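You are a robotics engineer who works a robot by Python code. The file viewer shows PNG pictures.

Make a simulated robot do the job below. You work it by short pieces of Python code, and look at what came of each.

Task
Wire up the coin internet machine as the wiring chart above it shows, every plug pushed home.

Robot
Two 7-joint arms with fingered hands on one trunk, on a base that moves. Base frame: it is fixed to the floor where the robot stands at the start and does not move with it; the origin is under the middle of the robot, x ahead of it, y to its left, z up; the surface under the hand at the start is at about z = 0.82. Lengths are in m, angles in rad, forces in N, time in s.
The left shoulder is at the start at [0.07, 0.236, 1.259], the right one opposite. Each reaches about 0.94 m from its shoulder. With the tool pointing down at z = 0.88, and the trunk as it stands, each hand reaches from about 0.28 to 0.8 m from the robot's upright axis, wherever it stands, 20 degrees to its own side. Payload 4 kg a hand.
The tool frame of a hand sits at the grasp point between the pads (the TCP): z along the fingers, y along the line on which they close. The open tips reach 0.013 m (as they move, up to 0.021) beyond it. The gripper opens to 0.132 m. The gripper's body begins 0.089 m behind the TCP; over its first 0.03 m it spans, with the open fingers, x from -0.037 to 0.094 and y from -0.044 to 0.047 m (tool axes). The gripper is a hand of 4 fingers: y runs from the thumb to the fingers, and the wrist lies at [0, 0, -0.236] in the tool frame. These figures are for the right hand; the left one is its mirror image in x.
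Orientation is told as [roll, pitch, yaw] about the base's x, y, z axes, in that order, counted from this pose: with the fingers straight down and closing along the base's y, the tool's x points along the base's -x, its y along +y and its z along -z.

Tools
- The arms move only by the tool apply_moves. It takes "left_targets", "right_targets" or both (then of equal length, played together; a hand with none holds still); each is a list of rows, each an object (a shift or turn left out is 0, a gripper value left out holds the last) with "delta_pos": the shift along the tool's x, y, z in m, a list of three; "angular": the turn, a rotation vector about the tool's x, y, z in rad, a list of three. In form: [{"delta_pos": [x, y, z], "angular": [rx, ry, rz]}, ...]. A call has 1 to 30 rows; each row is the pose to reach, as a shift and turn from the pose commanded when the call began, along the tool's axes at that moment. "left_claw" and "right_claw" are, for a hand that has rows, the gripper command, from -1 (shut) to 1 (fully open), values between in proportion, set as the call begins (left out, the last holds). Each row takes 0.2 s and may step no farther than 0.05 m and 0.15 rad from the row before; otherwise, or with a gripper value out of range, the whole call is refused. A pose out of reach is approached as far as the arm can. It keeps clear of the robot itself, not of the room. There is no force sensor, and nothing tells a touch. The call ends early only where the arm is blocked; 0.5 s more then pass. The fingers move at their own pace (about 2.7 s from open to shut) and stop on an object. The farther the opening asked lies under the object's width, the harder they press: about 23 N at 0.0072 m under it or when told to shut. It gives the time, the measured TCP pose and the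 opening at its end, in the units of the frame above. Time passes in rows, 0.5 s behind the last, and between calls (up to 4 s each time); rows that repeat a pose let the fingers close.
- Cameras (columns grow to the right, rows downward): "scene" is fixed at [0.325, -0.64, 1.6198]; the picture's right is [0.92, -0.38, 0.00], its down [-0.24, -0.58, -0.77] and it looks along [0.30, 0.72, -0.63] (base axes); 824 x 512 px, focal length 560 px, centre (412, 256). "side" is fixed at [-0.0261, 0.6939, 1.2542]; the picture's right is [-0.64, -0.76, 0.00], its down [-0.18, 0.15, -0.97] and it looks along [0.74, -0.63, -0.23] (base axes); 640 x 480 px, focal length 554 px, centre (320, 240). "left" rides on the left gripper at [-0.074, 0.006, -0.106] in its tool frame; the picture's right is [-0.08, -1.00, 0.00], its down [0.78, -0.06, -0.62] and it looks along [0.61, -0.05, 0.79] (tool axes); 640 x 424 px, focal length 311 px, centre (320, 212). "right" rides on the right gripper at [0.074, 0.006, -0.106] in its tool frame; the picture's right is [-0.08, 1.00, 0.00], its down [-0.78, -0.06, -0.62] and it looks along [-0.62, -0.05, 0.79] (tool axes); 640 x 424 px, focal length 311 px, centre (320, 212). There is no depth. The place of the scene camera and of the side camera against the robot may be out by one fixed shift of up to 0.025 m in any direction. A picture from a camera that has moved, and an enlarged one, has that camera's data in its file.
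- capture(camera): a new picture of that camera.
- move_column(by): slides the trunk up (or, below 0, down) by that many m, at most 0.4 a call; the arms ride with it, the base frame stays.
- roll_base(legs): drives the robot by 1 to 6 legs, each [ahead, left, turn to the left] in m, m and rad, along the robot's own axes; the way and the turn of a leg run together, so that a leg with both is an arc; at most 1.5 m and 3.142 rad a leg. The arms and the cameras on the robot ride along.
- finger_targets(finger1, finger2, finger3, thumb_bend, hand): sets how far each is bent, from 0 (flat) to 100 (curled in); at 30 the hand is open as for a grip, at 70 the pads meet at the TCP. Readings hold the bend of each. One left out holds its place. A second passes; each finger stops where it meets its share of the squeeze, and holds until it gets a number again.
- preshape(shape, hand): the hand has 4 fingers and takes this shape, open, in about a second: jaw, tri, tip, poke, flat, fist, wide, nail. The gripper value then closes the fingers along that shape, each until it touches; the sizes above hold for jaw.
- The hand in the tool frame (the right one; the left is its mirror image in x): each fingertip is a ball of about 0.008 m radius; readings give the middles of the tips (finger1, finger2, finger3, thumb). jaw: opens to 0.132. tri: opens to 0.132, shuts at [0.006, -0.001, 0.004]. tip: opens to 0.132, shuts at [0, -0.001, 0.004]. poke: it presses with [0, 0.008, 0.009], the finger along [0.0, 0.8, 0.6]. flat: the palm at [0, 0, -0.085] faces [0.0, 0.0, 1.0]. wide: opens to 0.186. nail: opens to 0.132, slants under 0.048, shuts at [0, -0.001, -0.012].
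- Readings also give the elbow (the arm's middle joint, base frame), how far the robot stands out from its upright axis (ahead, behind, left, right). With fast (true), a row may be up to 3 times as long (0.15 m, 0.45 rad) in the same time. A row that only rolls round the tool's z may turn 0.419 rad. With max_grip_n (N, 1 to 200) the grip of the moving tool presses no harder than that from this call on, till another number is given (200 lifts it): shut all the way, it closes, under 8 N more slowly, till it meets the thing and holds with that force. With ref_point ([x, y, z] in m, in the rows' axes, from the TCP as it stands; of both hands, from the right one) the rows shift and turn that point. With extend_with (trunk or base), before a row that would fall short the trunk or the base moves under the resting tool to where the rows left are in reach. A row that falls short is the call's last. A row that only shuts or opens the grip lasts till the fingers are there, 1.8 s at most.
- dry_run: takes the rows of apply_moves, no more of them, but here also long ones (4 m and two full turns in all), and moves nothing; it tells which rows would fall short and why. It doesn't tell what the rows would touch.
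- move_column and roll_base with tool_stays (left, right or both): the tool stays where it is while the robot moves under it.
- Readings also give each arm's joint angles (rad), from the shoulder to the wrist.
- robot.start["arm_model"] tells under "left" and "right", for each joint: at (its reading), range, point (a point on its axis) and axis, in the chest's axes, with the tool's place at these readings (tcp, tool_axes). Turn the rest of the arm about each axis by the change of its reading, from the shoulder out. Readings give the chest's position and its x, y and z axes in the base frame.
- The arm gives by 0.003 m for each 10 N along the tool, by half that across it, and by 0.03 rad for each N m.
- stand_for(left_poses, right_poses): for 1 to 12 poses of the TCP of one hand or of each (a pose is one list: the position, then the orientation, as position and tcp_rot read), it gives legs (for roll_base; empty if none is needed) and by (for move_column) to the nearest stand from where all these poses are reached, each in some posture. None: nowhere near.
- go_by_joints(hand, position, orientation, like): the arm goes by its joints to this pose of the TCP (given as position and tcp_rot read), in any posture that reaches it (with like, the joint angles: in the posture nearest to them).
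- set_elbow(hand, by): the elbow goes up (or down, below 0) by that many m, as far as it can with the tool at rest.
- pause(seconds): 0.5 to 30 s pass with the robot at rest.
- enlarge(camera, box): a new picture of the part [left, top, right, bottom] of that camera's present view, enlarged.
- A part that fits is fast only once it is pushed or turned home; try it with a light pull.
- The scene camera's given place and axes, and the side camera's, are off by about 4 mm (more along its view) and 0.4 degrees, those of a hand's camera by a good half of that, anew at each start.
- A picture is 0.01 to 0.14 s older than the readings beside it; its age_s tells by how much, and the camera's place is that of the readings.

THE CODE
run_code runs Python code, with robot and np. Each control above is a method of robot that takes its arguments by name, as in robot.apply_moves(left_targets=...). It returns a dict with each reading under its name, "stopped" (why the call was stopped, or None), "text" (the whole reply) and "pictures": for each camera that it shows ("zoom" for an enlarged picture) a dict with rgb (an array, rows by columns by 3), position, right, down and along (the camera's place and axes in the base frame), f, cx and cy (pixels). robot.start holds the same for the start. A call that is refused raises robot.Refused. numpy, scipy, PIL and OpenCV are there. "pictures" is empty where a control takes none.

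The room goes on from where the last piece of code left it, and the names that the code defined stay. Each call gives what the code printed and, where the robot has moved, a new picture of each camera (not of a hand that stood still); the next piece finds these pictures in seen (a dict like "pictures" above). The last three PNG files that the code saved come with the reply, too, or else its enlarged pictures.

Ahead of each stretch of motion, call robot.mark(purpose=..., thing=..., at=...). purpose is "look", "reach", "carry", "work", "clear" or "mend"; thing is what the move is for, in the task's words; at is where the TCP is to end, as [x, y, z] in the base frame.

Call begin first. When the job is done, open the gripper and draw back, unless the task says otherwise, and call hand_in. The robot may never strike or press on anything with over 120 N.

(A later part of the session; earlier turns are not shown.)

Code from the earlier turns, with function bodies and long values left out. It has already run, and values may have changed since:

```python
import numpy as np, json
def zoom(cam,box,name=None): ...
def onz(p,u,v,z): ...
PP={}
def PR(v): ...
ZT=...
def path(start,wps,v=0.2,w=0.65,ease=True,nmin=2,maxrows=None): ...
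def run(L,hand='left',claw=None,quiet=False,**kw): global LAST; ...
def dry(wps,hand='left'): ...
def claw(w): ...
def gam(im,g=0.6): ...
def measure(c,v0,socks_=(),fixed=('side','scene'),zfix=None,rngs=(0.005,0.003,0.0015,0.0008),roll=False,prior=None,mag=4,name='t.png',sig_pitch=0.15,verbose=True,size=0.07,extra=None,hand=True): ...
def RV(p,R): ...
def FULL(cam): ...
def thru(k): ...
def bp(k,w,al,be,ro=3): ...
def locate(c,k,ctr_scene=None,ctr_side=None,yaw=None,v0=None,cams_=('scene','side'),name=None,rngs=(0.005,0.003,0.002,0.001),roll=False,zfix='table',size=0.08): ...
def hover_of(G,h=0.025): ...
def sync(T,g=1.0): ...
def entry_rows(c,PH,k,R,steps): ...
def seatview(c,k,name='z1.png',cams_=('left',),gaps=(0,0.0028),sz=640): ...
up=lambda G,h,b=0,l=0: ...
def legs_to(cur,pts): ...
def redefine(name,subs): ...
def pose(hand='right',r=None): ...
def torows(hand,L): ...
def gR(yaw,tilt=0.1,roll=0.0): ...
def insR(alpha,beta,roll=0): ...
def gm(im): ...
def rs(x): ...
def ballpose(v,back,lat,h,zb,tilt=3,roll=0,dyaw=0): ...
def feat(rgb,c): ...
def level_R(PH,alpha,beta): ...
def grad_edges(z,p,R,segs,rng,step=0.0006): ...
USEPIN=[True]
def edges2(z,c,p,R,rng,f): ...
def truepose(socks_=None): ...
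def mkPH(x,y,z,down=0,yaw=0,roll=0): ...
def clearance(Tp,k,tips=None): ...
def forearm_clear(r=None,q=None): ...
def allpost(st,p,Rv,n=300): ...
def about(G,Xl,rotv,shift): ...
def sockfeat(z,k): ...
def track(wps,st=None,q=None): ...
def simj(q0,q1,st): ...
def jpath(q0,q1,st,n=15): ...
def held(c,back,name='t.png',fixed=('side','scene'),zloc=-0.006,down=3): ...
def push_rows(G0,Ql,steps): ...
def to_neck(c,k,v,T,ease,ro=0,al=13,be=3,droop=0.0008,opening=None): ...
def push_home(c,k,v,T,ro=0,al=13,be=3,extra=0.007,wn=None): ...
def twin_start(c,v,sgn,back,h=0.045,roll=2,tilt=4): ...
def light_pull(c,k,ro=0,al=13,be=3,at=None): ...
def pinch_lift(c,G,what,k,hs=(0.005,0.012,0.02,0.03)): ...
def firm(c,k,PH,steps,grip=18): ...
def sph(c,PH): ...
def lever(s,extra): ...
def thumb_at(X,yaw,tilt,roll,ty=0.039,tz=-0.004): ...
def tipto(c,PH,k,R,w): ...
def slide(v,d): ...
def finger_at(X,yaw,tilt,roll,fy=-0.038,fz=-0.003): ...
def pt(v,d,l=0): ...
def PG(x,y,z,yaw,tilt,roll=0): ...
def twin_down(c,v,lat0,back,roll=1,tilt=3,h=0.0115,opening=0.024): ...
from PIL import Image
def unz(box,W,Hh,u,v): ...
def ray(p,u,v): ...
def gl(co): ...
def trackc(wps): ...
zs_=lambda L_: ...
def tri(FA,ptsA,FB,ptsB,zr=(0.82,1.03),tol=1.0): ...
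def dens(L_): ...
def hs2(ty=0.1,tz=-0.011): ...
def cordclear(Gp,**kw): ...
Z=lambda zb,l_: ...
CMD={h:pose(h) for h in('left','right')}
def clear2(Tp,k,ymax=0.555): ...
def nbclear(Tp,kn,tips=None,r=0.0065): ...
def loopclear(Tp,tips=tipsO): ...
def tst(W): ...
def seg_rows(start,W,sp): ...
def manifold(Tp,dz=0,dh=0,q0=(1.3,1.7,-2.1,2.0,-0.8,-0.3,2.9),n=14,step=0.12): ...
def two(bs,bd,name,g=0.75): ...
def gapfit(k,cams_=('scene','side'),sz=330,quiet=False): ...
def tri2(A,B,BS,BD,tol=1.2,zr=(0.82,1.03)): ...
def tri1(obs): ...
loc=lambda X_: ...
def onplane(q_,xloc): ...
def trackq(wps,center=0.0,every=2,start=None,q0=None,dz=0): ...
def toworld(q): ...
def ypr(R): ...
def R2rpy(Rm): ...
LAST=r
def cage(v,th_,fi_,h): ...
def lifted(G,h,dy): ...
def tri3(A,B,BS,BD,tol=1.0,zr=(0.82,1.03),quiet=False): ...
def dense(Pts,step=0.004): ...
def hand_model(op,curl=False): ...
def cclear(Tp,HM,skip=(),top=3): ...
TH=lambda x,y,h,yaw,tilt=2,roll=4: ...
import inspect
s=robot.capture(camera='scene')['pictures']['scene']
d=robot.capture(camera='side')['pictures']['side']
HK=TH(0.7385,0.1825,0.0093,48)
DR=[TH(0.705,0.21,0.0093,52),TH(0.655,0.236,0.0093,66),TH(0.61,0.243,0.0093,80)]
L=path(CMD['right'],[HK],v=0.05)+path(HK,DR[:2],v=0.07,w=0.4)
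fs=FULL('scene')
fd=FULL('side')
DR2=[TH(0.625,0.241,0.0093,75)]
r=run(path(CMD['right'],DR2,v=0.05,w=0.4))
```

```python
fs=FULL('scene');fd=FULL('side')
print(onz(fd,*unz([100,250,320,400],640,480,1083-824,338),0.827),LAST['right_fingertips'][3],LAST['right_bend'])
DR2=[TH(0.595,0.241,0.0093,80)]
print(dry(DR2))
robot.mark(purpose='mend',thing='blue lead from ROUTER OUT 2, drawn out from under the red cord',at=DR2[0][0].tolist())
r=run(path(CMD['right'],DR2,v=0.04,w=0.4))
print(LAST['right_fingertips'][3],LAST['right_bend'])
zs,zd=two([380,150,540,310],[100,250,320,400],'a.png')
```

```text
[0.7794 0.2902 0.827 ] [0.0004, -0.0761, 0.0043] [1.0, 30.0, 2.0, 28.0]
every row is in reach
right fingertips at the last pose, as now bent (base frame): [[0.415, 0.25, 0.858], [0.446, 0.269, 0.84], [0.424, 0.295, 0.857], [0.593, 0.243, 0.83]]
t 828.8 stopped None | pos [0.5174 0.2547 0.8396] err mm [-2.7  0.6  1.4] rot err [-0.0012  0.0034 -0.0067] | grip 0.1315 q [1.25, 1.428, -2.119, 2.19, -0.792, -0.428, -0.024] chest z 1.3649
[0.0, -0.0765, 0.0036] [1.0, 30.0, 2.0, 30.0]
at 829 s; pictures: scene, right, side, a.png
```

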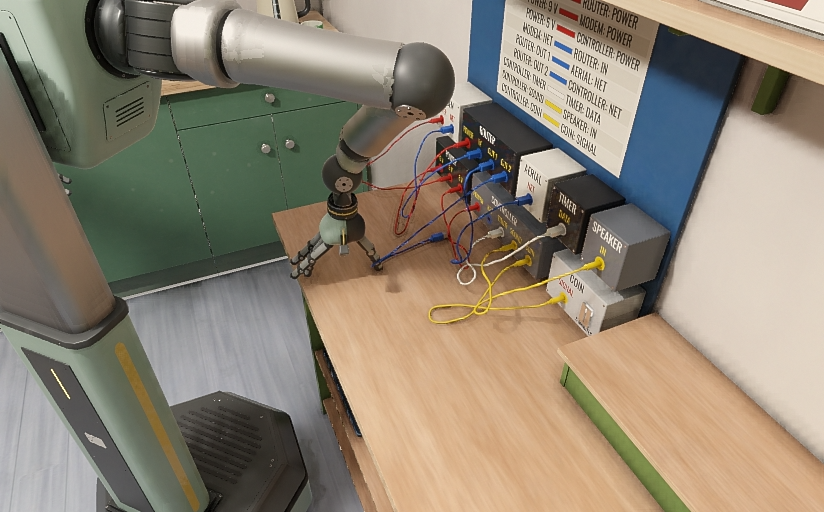

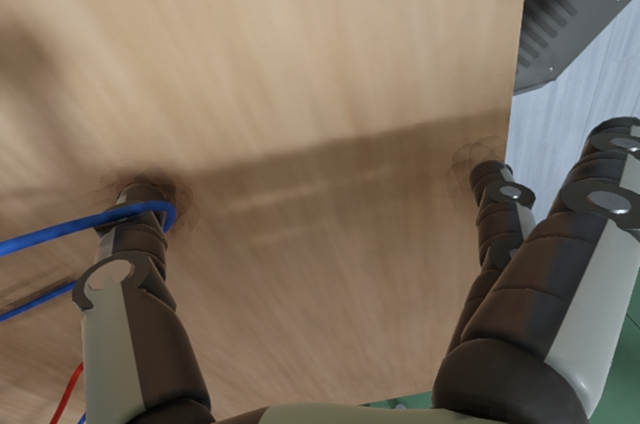

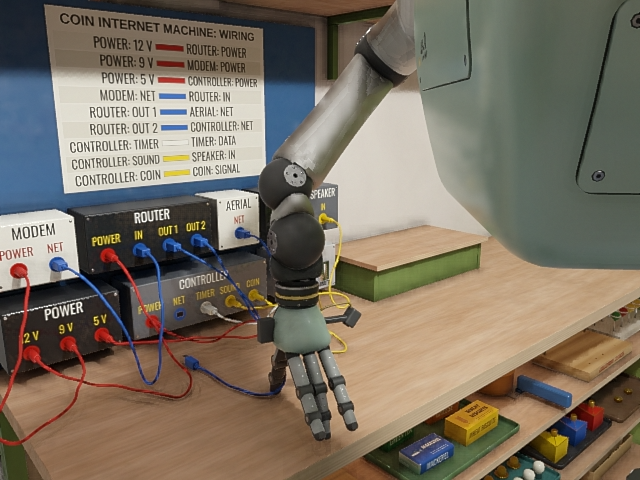

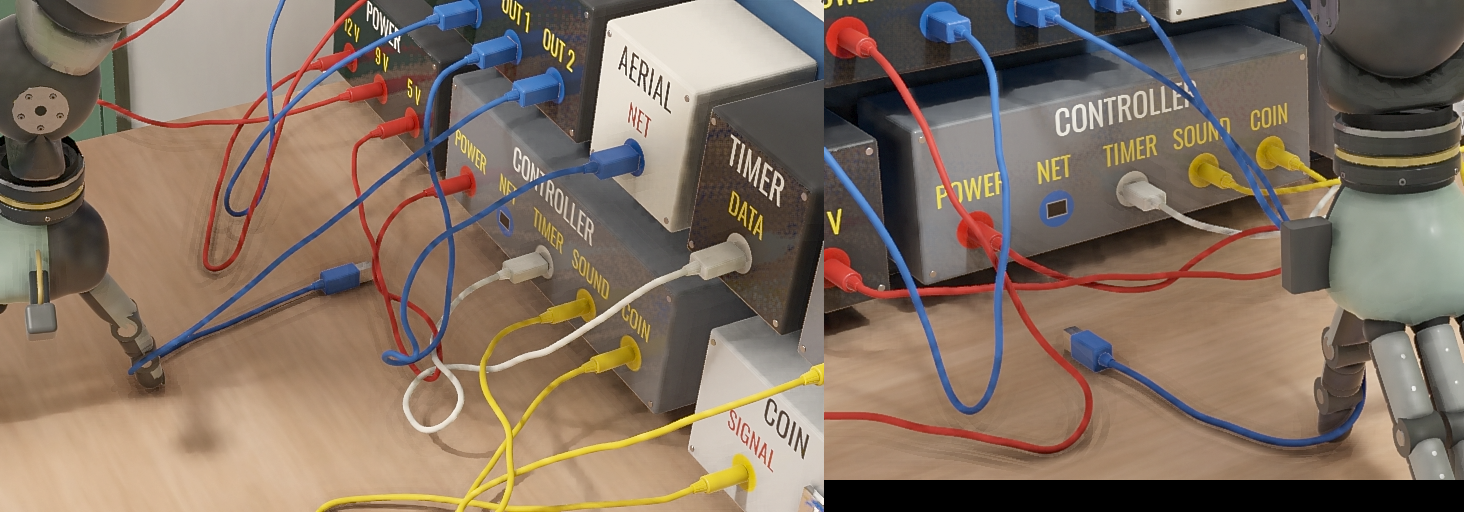

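```python
zs,zd=two([420,220,460,255],[172,347,212,377],'a.png')
zs,zd=two([475,155,520,190],[160,225,215,262],'b.png')
```

```text
at 829 s; pictures: a.png, b.png
```

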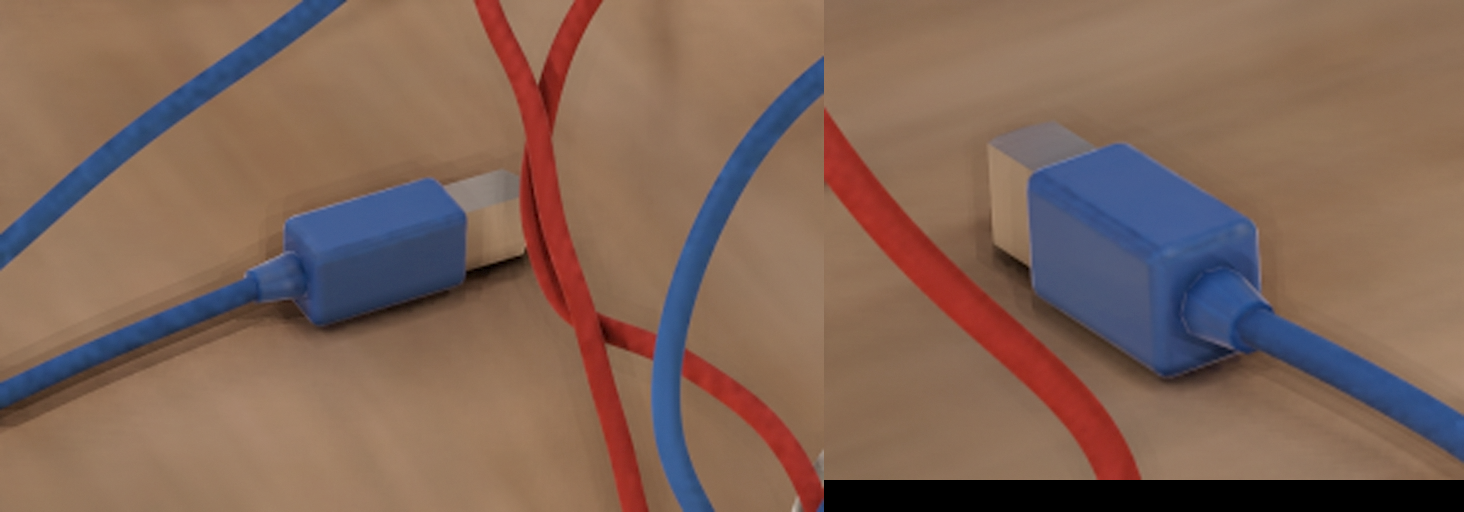

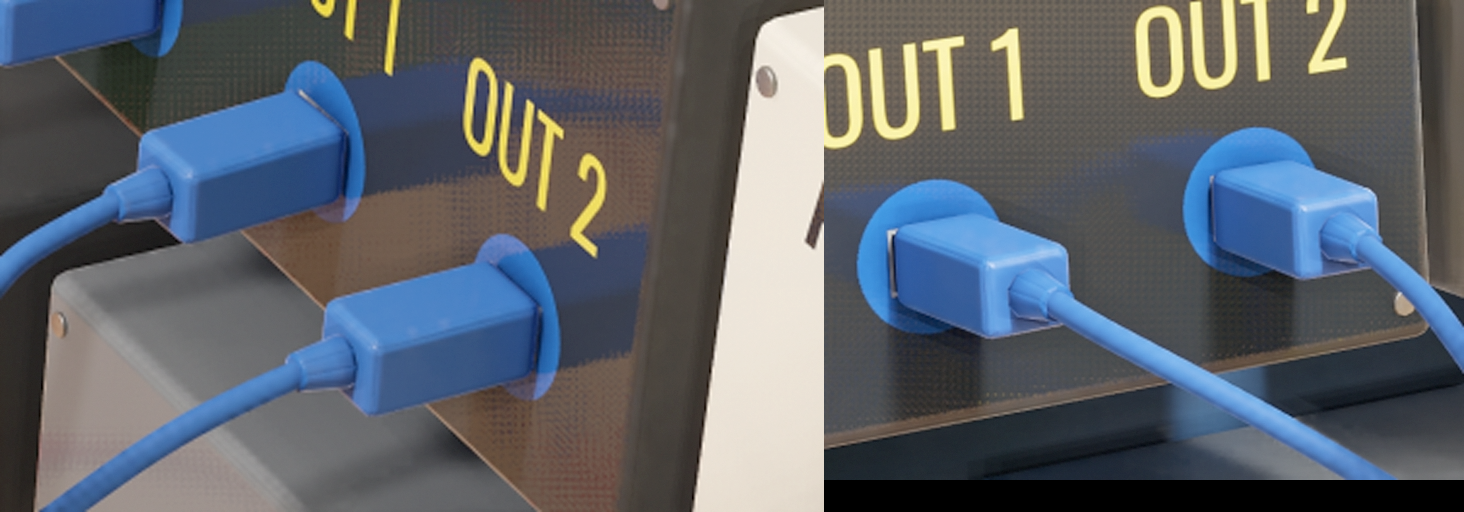

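```python
DR2=[TH(0.580,0.215,0.0098,88),TH(0.570,0.18,0.0098,95)]
print(dry(DR2));trackq(DR2)
robot.mark(purpose='mend',thing='blue lead from ROUTER OUT 2, drawn out to the open bench',at=DR2[-1][0].tolist())
r=run(path(CMD['right'],DR2,v=0.05,w=0.4))
print(LAST['right_fingertips'][3],LAST['right_bend'])
zs,zd=two([350,150,540,320],[100,250,360,430],'a.png')
zs,zd=two([455,155,520,200],[160,225,240,285],'b.png')
```

```text
every row is in reach
right fingertips at the last pose, as now bent (base frame): [[0.394, 0.143, 0.858], [0.419, 0.169, 0.84], [0.391, 0.189, 0.859], [0.568, 0.181, 0.831]]
0 [0.515 0.245 0.838] [ 1.25  1.43 -2.13  2.19 -0.79 -0.43 -0.08] 0.33 0.191
2 [0.501 0.206 0.839] [ 1.22  1.53 -2.16  2.22 -0.74 -0.45 -0.31] 0.29 0.201
4 [0.494 0.173 0.839] [ 1.19  1.63 -2.19  2.23 -0.69 -0.44 -0.51] 0.28 0.213
t 831.5 stopped None | pos [0.4912 0.1755 0.8391] err mm [-3.   2.3  0.4] rot err [ 0.0037  0.0055 -0.0024] | grip 0.1311 q [1.154, 1.653, -2.162, 2.241, -0.668, -0.438, -0.532] chest z 1.3649
[0.0, -0.0765, 0.0036] [1.0, 30.0, 2.0, 31.0]
at 831 s; pictures: scene, right, side, a.png, b.png
```

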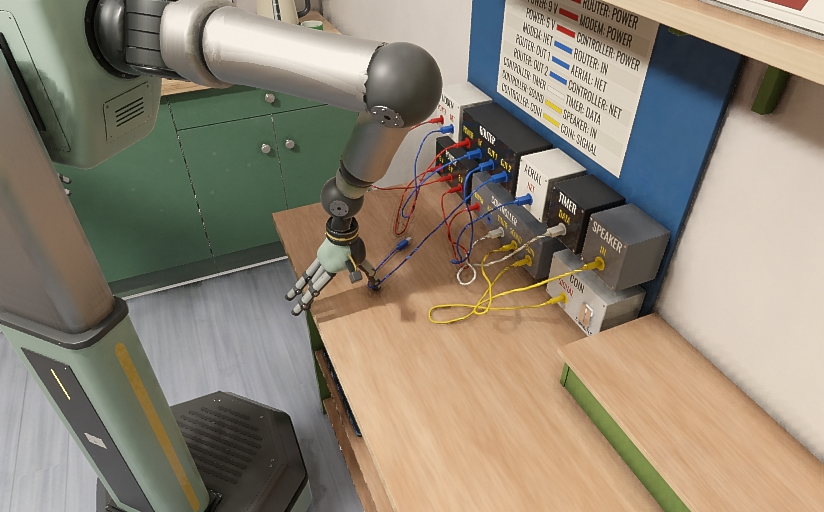

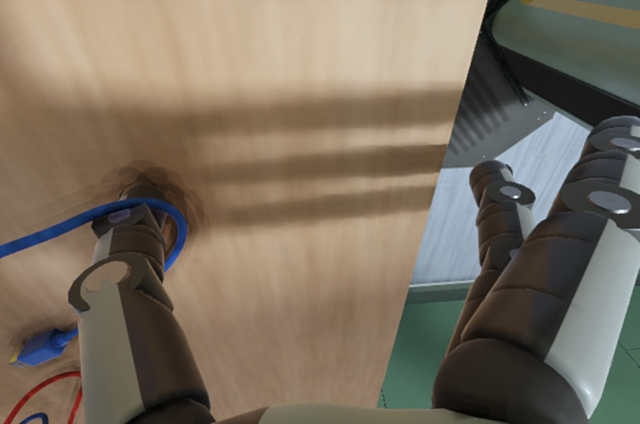

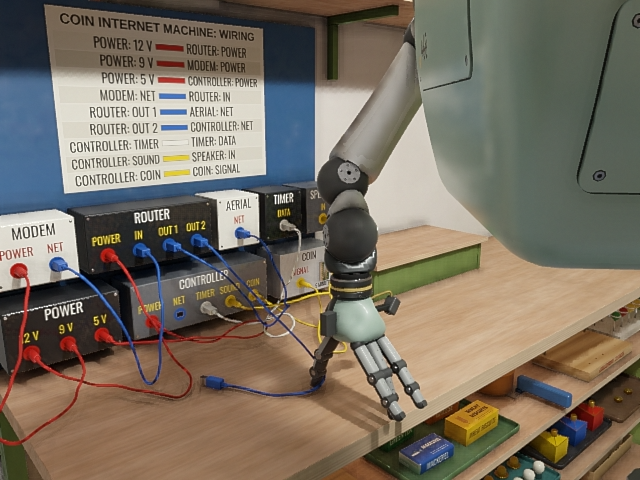

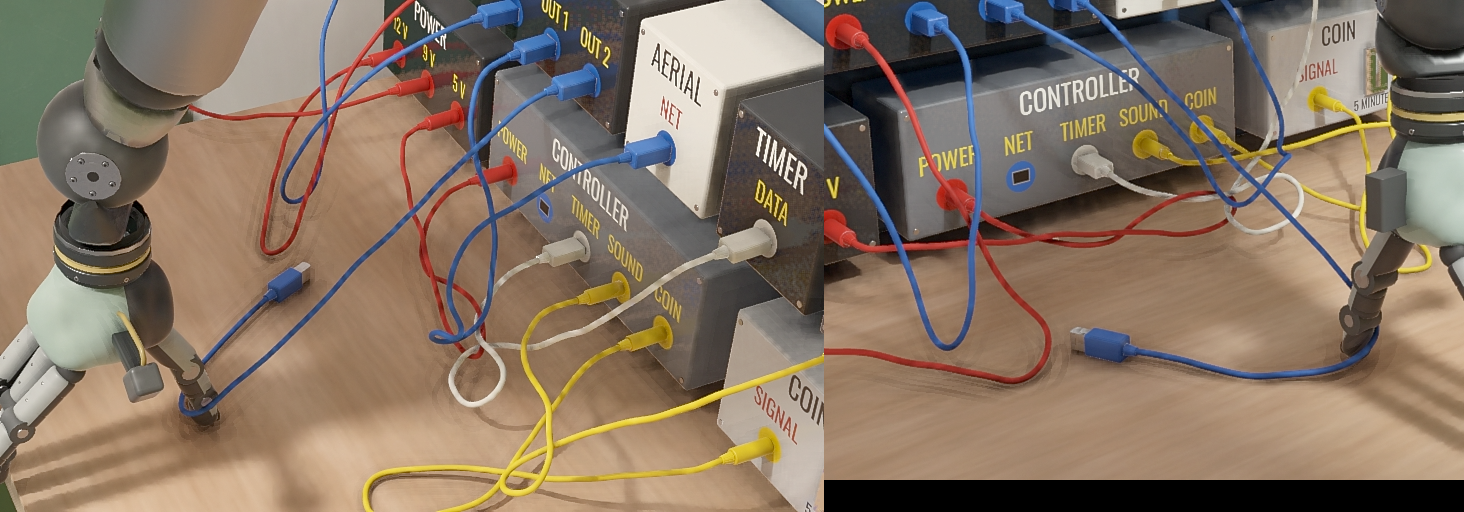

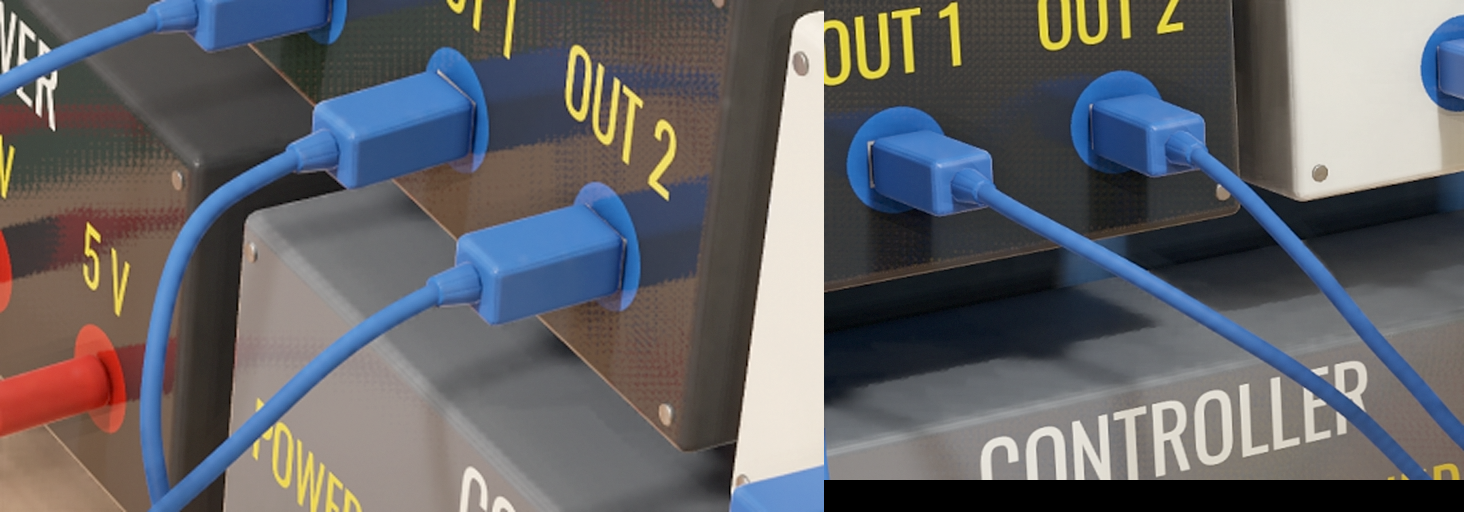

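```python
fs=FULL('scene');fd=FULL('side')
BS=[350,150,540,320];BD=[100,250,360,430]
for uv in [(268,297),(298,277),(308,271)]: print(onz(fs,*unz(BS,824,512,*uv),0.827))
for uv in [(1135,350),(1088,342),(1073,340),(1200,367),(1260,375),(1320,372),(1360,355)]: print(onz(fd,*unz(BD,640,480,uv[0]-824,uv[1]),0.826))
```

```text
[0.6578 0.2896 0.827 ]
[0.6881 0.3041 0.827 ]
[0.698  0.3083 0.827 ]
[0.6602 0.2871 0.826 ]
[0.6887 0.3049 0.826 ]
[0.6972 0.311  0.826 ]
[0.6157 0.2673 0.826 ]
[0.5839 0.2445 0.826 ]
[0.5633 0.214  0.826 ]
[0.5639 0.1815 0.826 ]
at 831 s; pictures: none, as the robot has not moved
```

```python
DR2=[TH(0.571,0.145,0.0102,104),TH(0.582,0.108,0.0102,114)]
print(dry(DR2));trackq(DR2)
robot.mark(purpose='mend',thing='blue lead from ROUTER OUT 2, drawn out to the open bench',at=DR2[-1][0].tolist())
r=run(path(CMD['right'],DR2,v=0.06,w=0.4))
print(LAST['right_fingertips'][3],LAST['right_bend'])
BS=[350,150,540,350];BD=[100,250,400,430]
zs,zd=two(BS,BD,'a.png')
```

```text
every row is in reach
right fingertips at the last pose, as now bent (base frame): [[0.428, 0.016, 0.858], [0.443, 0.049, 0.84], [0.41, 0.059, 0.859], [0.58, 0.109, 0.831]]
0 [0.495 0.16  0.839] [ 1.15  1.66 -2.16  2.23 -0.67 -0.43 -0.6 ] 0.29 0.218
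2 [0.5   0.112 0.839] [ 1.12  1.78 -2.17  2.19 -0.63 -0.37 -0.91] 0.32 0.236
4 [0.513 0.077 0.839] [ 1.1   1.84 -2.16  2.13 -0.62 -0.3  -1.13] 0.38 0.248
t 834.9 stopped None | pos [0.5099 0.0775 0.8399] err mm [-2.7  0.6  0.8] rot err [ 0.0021  0.0055 -0.0001] | grip 0.132 q [1.054, 1.854, -2.14, 2.135, -0.586, -0.288, -1.138] chest z 1.3644
[0.0003, -0.0759, 0.0045] [1.0, 30.0, 2.0, 26.0]
at 835 s; pictures: scene, right, side, a.png
```

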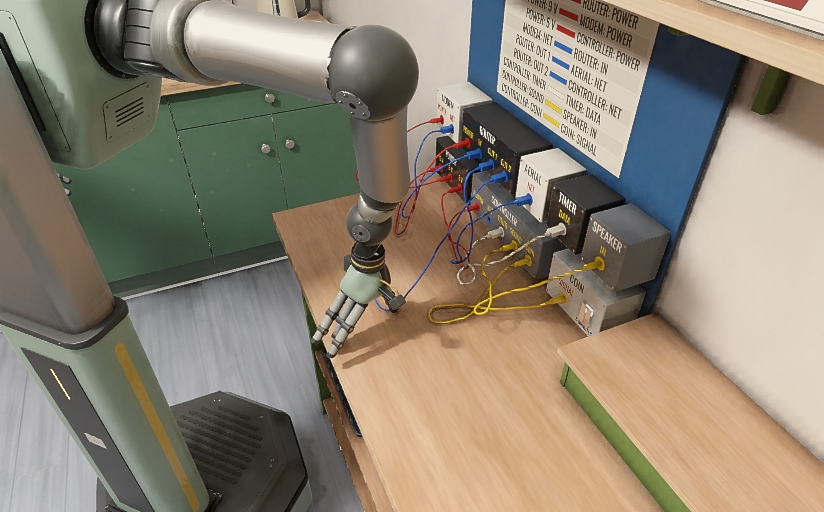

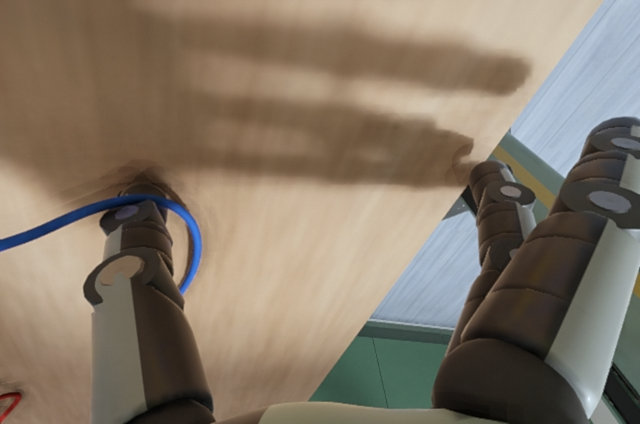

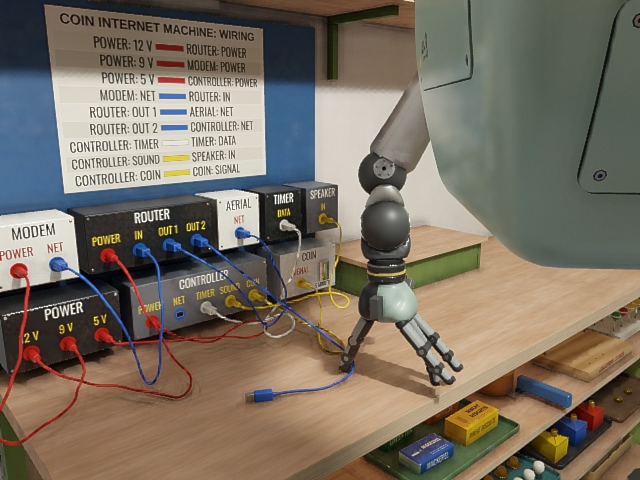

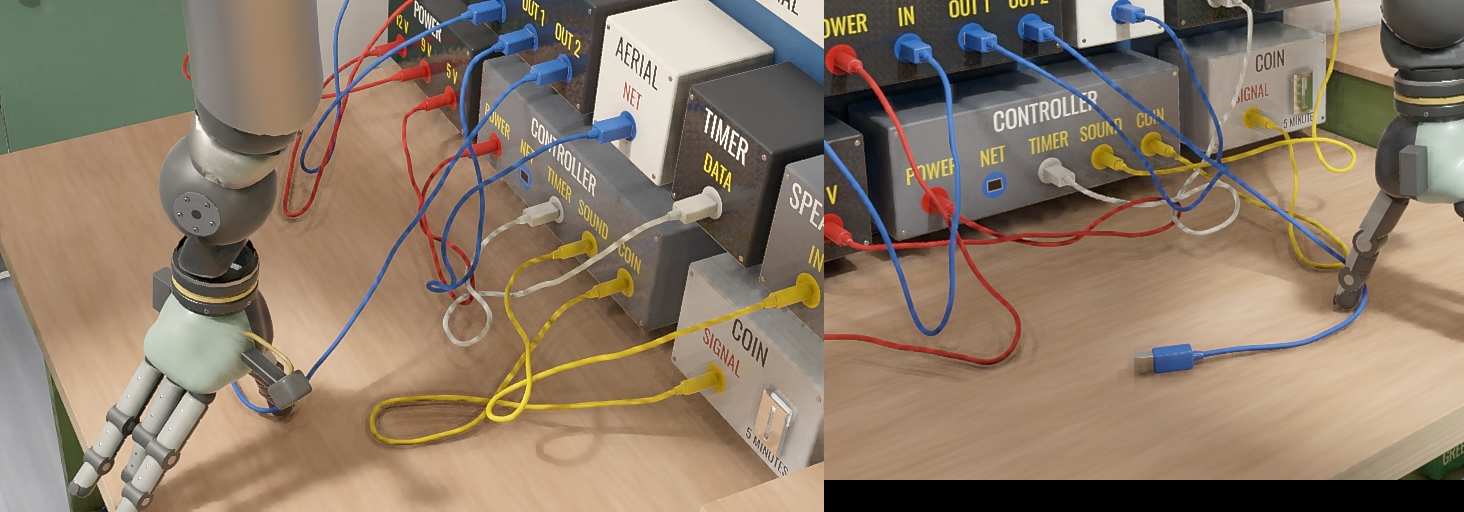

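```python
fd=FULL('side')
for uv in [(1200,354),(1153,360),(1137,363),(1260,348),(1310,337),(1350,318)]: print(onz(fd,*unz(BD,640,480,uv[0]-824,uv[1]),0.826))
W=[TH(0.590,0.126,0.012,112),TH(0.594,0.137,0.03,110),TH(0.596,0.146,0.062,106)]
print(dry(W))
robot.mark(purpose='mend',thing='let the blue cord go, thumb out of its loop',at=W[-1][0].tolist())
r=run(path(CMD['right'],W,v=0.06,w=0.4))
zs,zd=two(BS,BD,'a.png')
zd=zoom('side',[238,375,288,412],'b.png')
```

```text
[0.5882 0.243  0.826 ]
[0.6025 0.2733 0.826 ]
[0.6062 0.2842 0.826 ]
[0.5677 0.205  0.826 ]
[0.557  0.1669 0.826 ]
[0.5599 0.1245 0.826 ]
every row is in reach
right fingertips at the last pose, as now bent (base frame): [[0.431, 0.076, 0.91], [0.45, 0.106, 0.892], [0.419, 0.121, 0.911], [0.594, 0.147, 0.882]]
t 837.1 stopped None | pos [0.5209 0.1269 0.8905] err mm [-2.   2.  -0.4] rot err [0.0003 0.0033 0.0015] | grip 0.132 q [1.143, 1.894, -1.967, 2.276, -0.86, -0.293, -0.831] chest z 1.3631
at 837 s; pictures: scene, right, side, a.png, b.png
```

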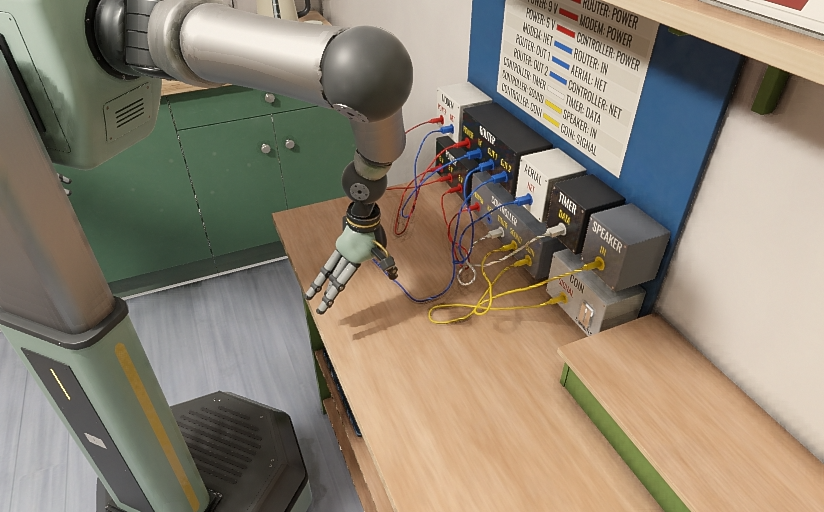

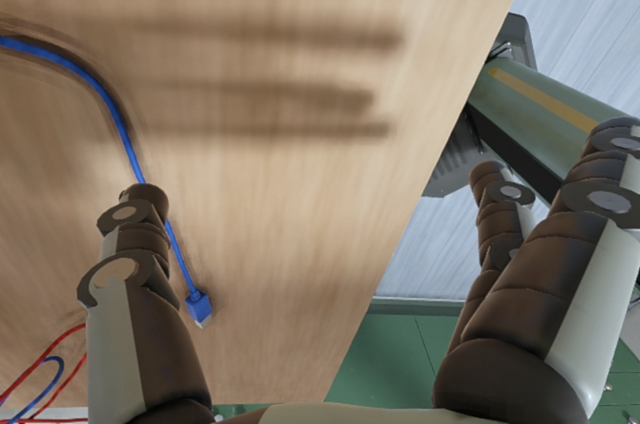

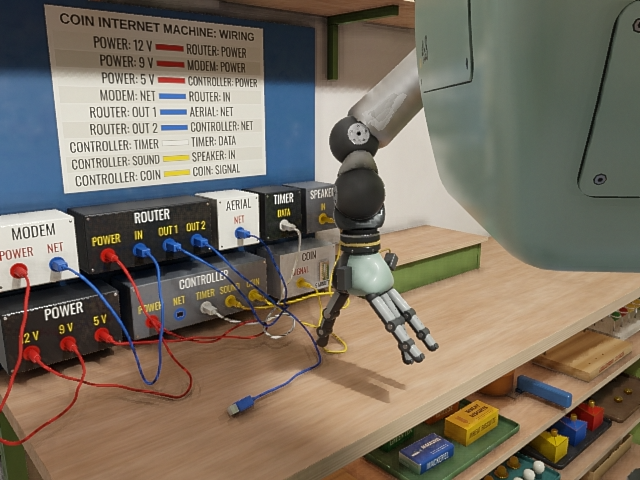

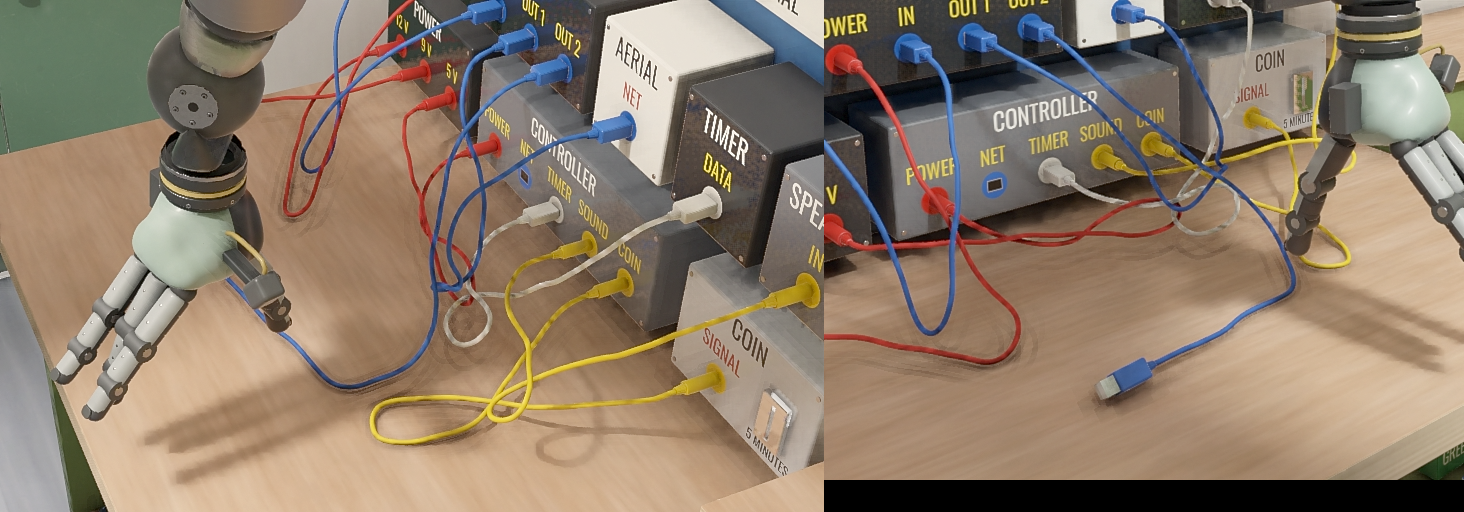

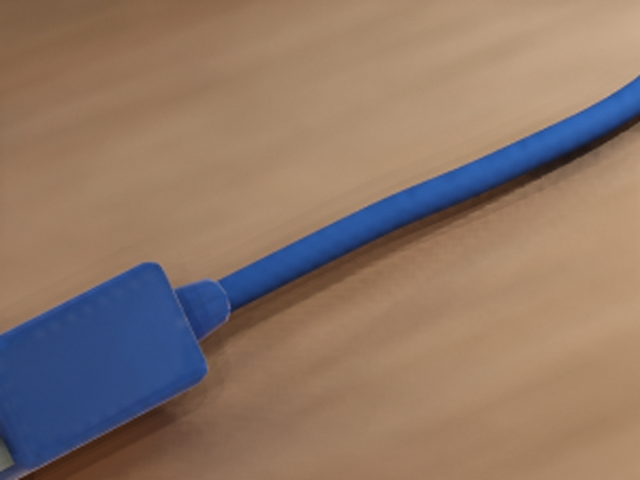

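```python
zd=zoom('side',[218,385,266,423]);zr=zoom('right',[170,280,230,335])
im=np.zeros((480,1280,3),np.uint8);im[:,:640]=gam(zd['rgb'],0.75);im[:424,640:]=gam(zr['rgb'],0.75);Image.fromarray(im).save('a.png')
fd=FULL('side')
for uv in [(1152,367),(1118,385),(1100,392)]: print(onz(fd,*unz(BD,640,480,uv[0]-824,uv[1]),0.827))
```

```text
[0.5934 0.2801 0.827 ]
[0.5882 0.3108 0.827 ]
[0.5883 0.3247 0.827 ]
at 837 s; pictures: a.png
```

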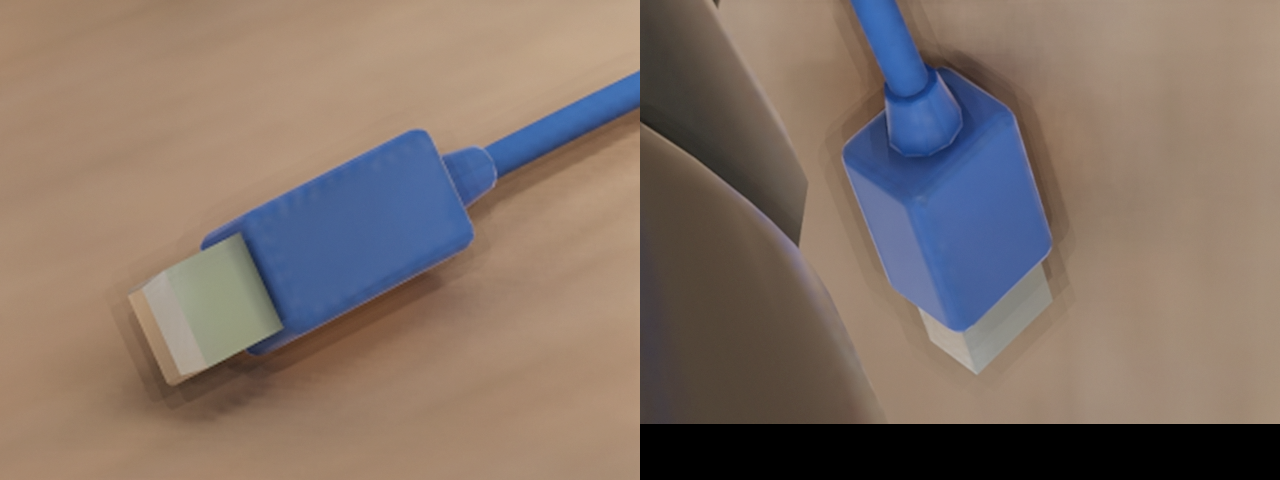

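```python
USEPIN[0]=True
for r0 in (-45,45):
    v0=np.r_[0.588,0.309,ZT+0.0095,np.radians(98),0,np.radians(r0)]
    p_,R_=PR(v0)
    try:
        v,T,vs=measure('b',v0,[],('side',),mag=3,rngs=(0.004,0.003,0.002,0.001,0.0006),sig_pitch=0.1,name='a.png' if r0<0 else 'b.png',roll=True)
    except Exception as e:
        import traceback;traceback.print_exc()
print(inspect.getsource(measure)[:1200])
```

```text
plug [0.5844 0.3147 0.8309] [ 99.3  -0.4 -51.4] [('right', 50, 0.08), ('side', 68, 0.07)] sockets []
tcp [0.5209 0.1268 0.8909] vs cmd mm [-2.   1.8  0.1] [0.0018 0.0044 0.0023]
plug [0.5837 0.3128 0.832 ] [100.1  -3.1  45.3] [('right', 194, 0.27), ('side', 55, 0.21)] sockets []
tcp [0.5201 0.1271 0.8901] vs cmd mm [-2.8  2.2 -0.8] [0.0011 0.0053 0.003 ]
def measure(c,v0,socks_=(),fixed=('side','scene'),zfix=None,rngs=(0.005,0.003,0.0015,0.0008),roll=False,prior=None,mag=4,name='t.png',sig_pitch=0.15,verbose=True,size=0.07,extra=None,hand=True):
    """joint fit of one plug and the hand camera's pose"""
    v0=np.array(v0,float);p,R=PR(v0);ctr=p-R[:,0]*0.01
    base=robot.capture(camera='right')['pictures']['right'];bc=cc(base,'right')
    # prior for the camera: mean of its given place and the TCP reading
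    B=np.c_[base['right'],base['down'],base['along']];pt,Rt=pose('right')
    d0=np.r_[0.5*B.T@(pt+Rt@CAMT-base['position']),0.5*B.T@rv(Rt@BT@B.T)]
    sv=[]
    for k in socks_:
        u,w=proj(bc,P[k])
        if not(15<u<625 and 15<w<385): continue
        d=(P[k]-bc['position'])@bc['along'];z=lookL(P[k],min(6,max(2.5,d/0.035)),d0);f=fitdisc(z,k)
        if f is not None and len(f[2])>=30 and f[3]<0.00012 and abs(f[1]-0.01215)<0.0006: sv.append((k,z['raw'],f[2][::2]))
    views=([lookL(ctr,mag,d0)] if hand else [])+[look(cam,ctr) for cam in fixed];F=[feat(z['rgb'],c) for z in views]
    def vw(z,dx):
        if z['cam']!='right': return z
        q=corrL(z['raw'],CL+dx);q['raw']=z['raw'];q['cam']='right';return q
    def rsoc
at 837 s; pictures: a.png, b.png
```

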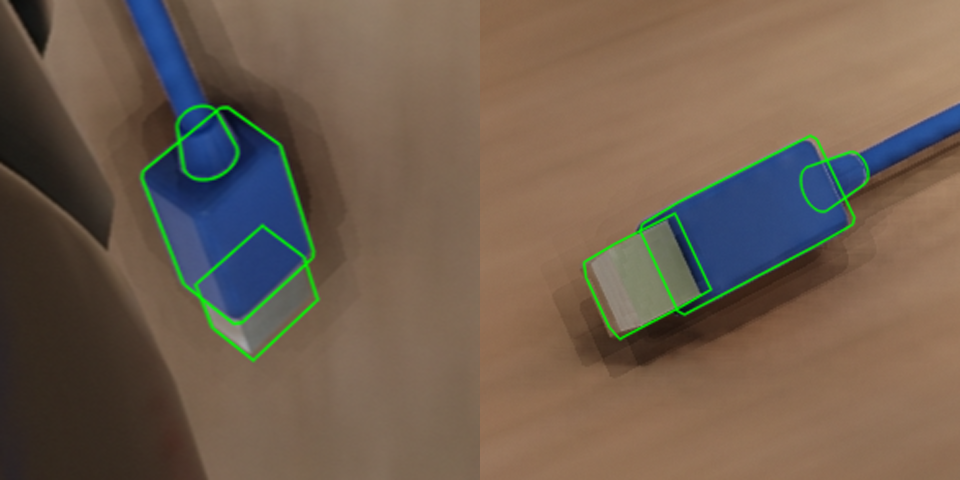

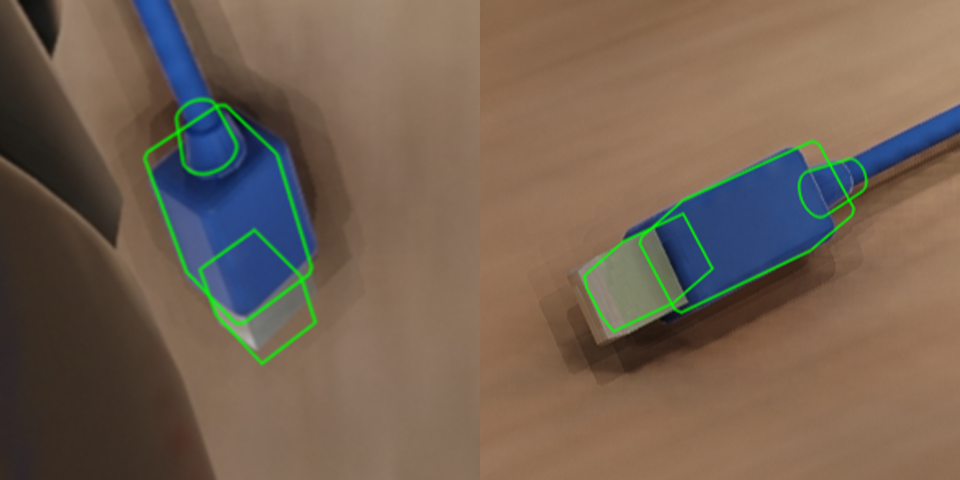

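```python
vE=np.r_[0.5844,0.3147,0.8300,np.radians([99.3,0,-51.4])]
PP['B3x']=vE
HV=ballpose(vE,0.0228,-0.004,0.042,-0.009,24,4,dyaw=1.5)
mid=(np.array([0.555,0.215,0.892]),gR(np.radians(103),np.radians(14),np.radians(4)))
print(HV[0]);print(dry([mid,HV]));trackq([mid,HV])
HM=hand_model(0.04)
for Tp in path(CMD['right'],[mid,HV])[::2]: print(np.round(Tp[0],3),cclear(Tp,hand_model(0.09),skip=('B3low','B3up')))
```

```text
[0.5898 0.2961 0.8539]
every row is in reach
right fingertips at the last pose, as now bent (base frame): [[0.493, 0.253, 0.864], [0.515, 0.286, 0.856], [0.488, 0.295, 0.881], [0.662, 0.313, 0.846]]
0 [0.527 0.138 0.891] [ 1.16  1.86 -1.95  2.26 -0.87 -0.27 -0.8 ] 0.25 0.248
2 [0.549 0.199 0.892] [ 1.21  1.78 -1.94  2.2  -0.81 -0.15 -0.74] 0.31 0.234
4 [0.575 0.263 0.877] [ 1.22  1.64 -1.98  2.08 -0.65 -0.05 -0.69] 0.43 0.212
6 [0.59  0.296 0.854] [ 1.2   1.54 -2.02  1.97 -0.51  0.01 -0.67] 0.54 0.201
[0.527 0.138 0.891] [(120, 'thumb', 'B2'), (146, 'thumb', 'W'), (150, 'palm', 'B2')]
[0.549 0.199 0.892] [(120, 'thumb', 'B2'), (134, 'palm', 'B2'), (145, 'thumb', 'R5')]
[0.575 0.263 0.877] [(81, 'thumb', 'R1'), (111, 'thumb', 'B1'), (117, 'cam', 'B2')]
[0.59  0.296 0.854] [(44, 'thumb', 'R1'), (78, 'thumb', 'B1'), (105, 'cam', 'B2')]
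at 837 s; pictures: scene, side
```

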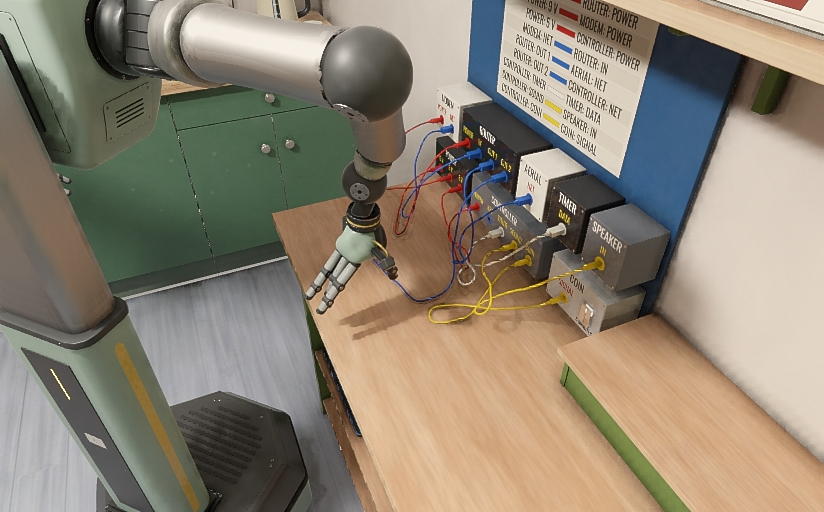

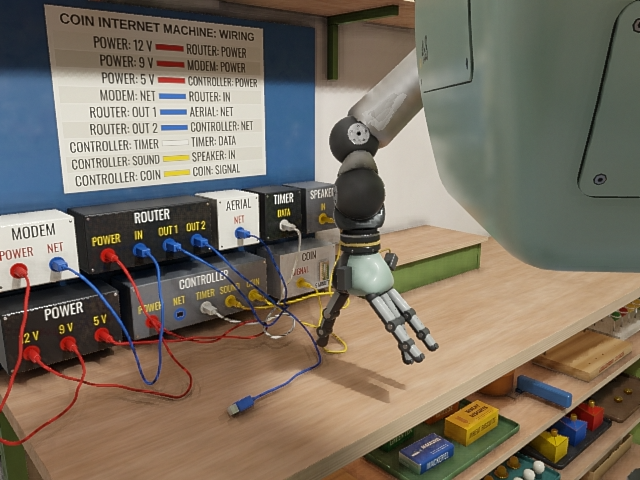

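```python
robot.mark(purpose='mend',thing='blue plug for CONTROLLER NET, reach over it',at=HV[0].tolist())
r=run(path(CMD['right'],[mid,HV],v=0.1),claw=claw(0.04),max_grip_n=200)
print(LAST['right_fingertips'])
zd=zoom('side',[210,378,274,428]);zr=zoom('right',[240,120,400,280])
im=np.zeros((480,1280,3),np.uint8);im[:,:640]=gam(zd['rgb'],0.75);im[:424,640:]=gam(zr['rgb'],0.75);Image.fromarray(im).save('a.png')
```

```text
t 840.3 stopped None | pos [0.5869 0.298  0.8541] err mm [-2.9  1.9  0.2] rot err [ 0.0005 -0.0021 -0.0042] | grip 0.0368 q [1.127, 1.559, -1.957, 1.99, -0.499, 0.003, -0.681] chest z 1.3631
[[0.0224, 0.0987, -0.0095], [-0.0006, 0.0234, -0.0123], [-0.0233, 0.1, -0.0103], [-0.0002, -0.0288, -0.012]]
at 840 s; pictures: scene, right, side, a.png
```

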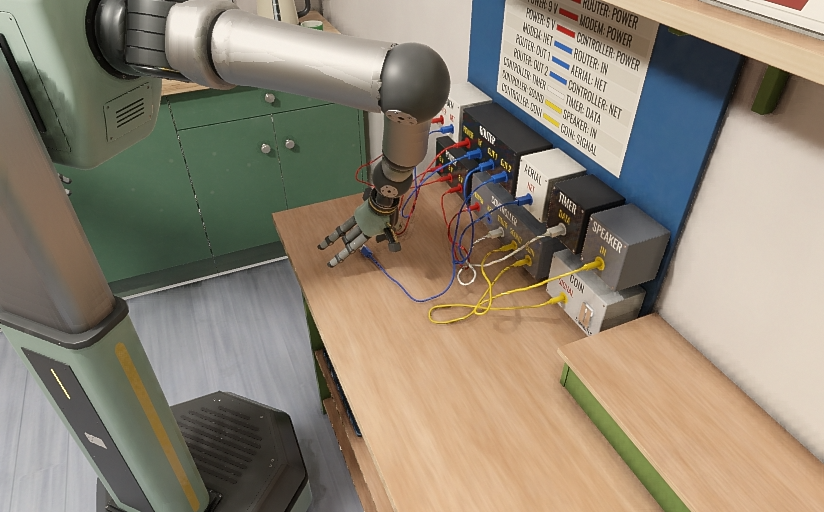

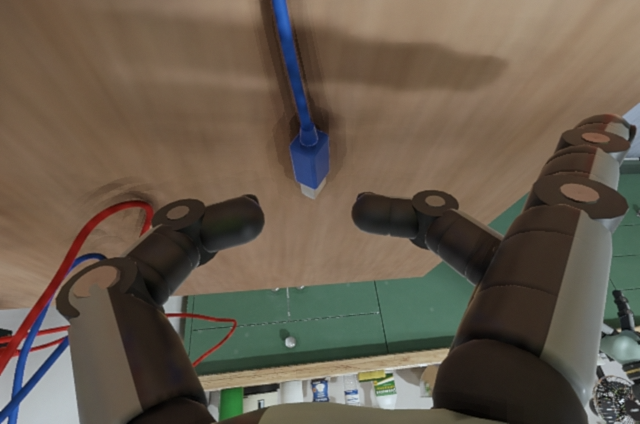

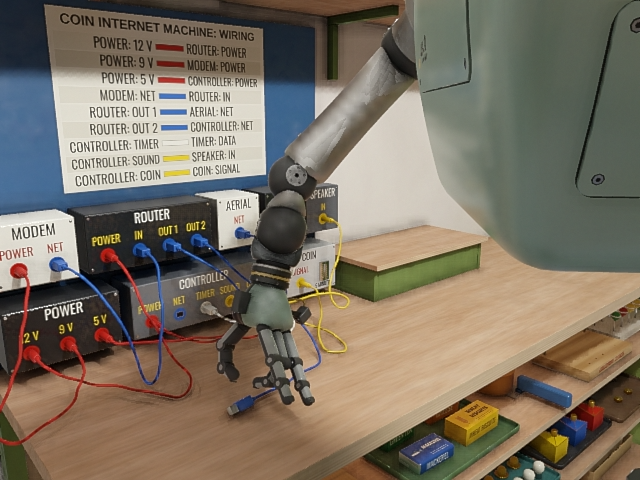

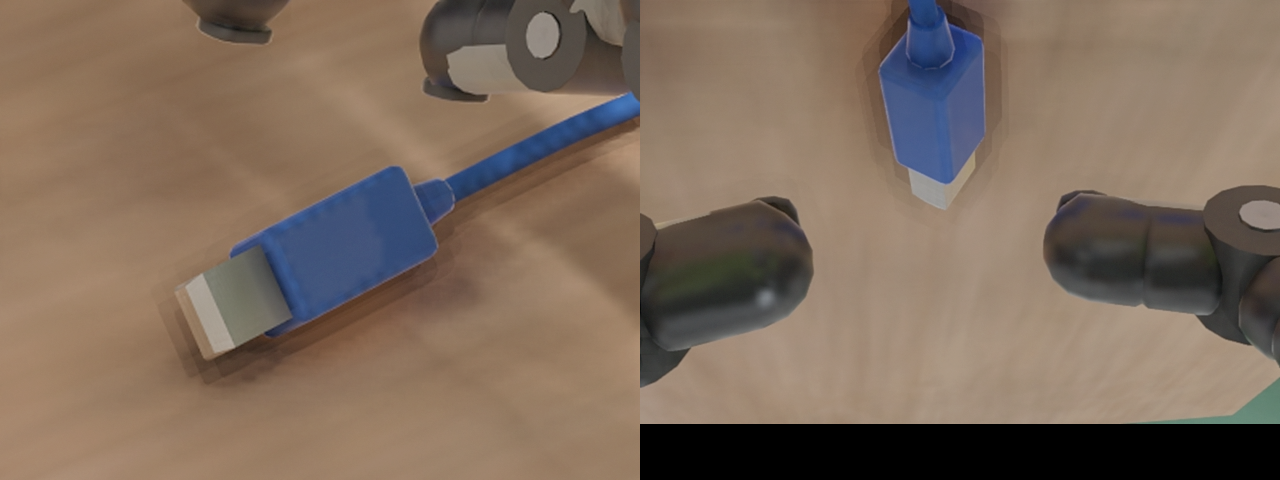

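```python
v,T,vs=measure('b',vE,[],('side','scene'),mag=3,rngs=(0.003,0.002,0.001,0.0006),sig_pitch=0.1,name='a.png',roll=True)
print(LAST['right_fingertips'])
r=robot.capture(camera='right');print(r['right_fingertips'],r['right_opening'] if 'right_opening' in r else [k for k in r.keys()])
```

```text
plug [0.5859 0.3149 0.8296] [ 98.7   0.  -51.8] [('right', 94, 0.15), ('side', 78, 0.07), ('scene', 40, 0.28)] sockets []
tcp [0.5886 0.2962 0.8543] vs cmd mm [-1.2  0.   0.4] [-0.0002 -0.0017 -0.0032]
[[0.0224, 0.0987, -0.0095], [-0.0006, 0.0234, -0.0123], [-0.0233, 0.1, -0.0103], [-0.0002, -0.0288, -0.012]]
Traceback (most recent call last):
  File "code444", line 3, in <module>
    r=robot.capture(camera='right');print(r['right_fingertips'],r['right_opening'] if 'right_opening' in r else [k for k in r.keys()])
                                          ~^^^^^^^^^^^^^^^^^^^^
KeyError: 'right_fingertips'
at 840 s; pictures: a.png
```

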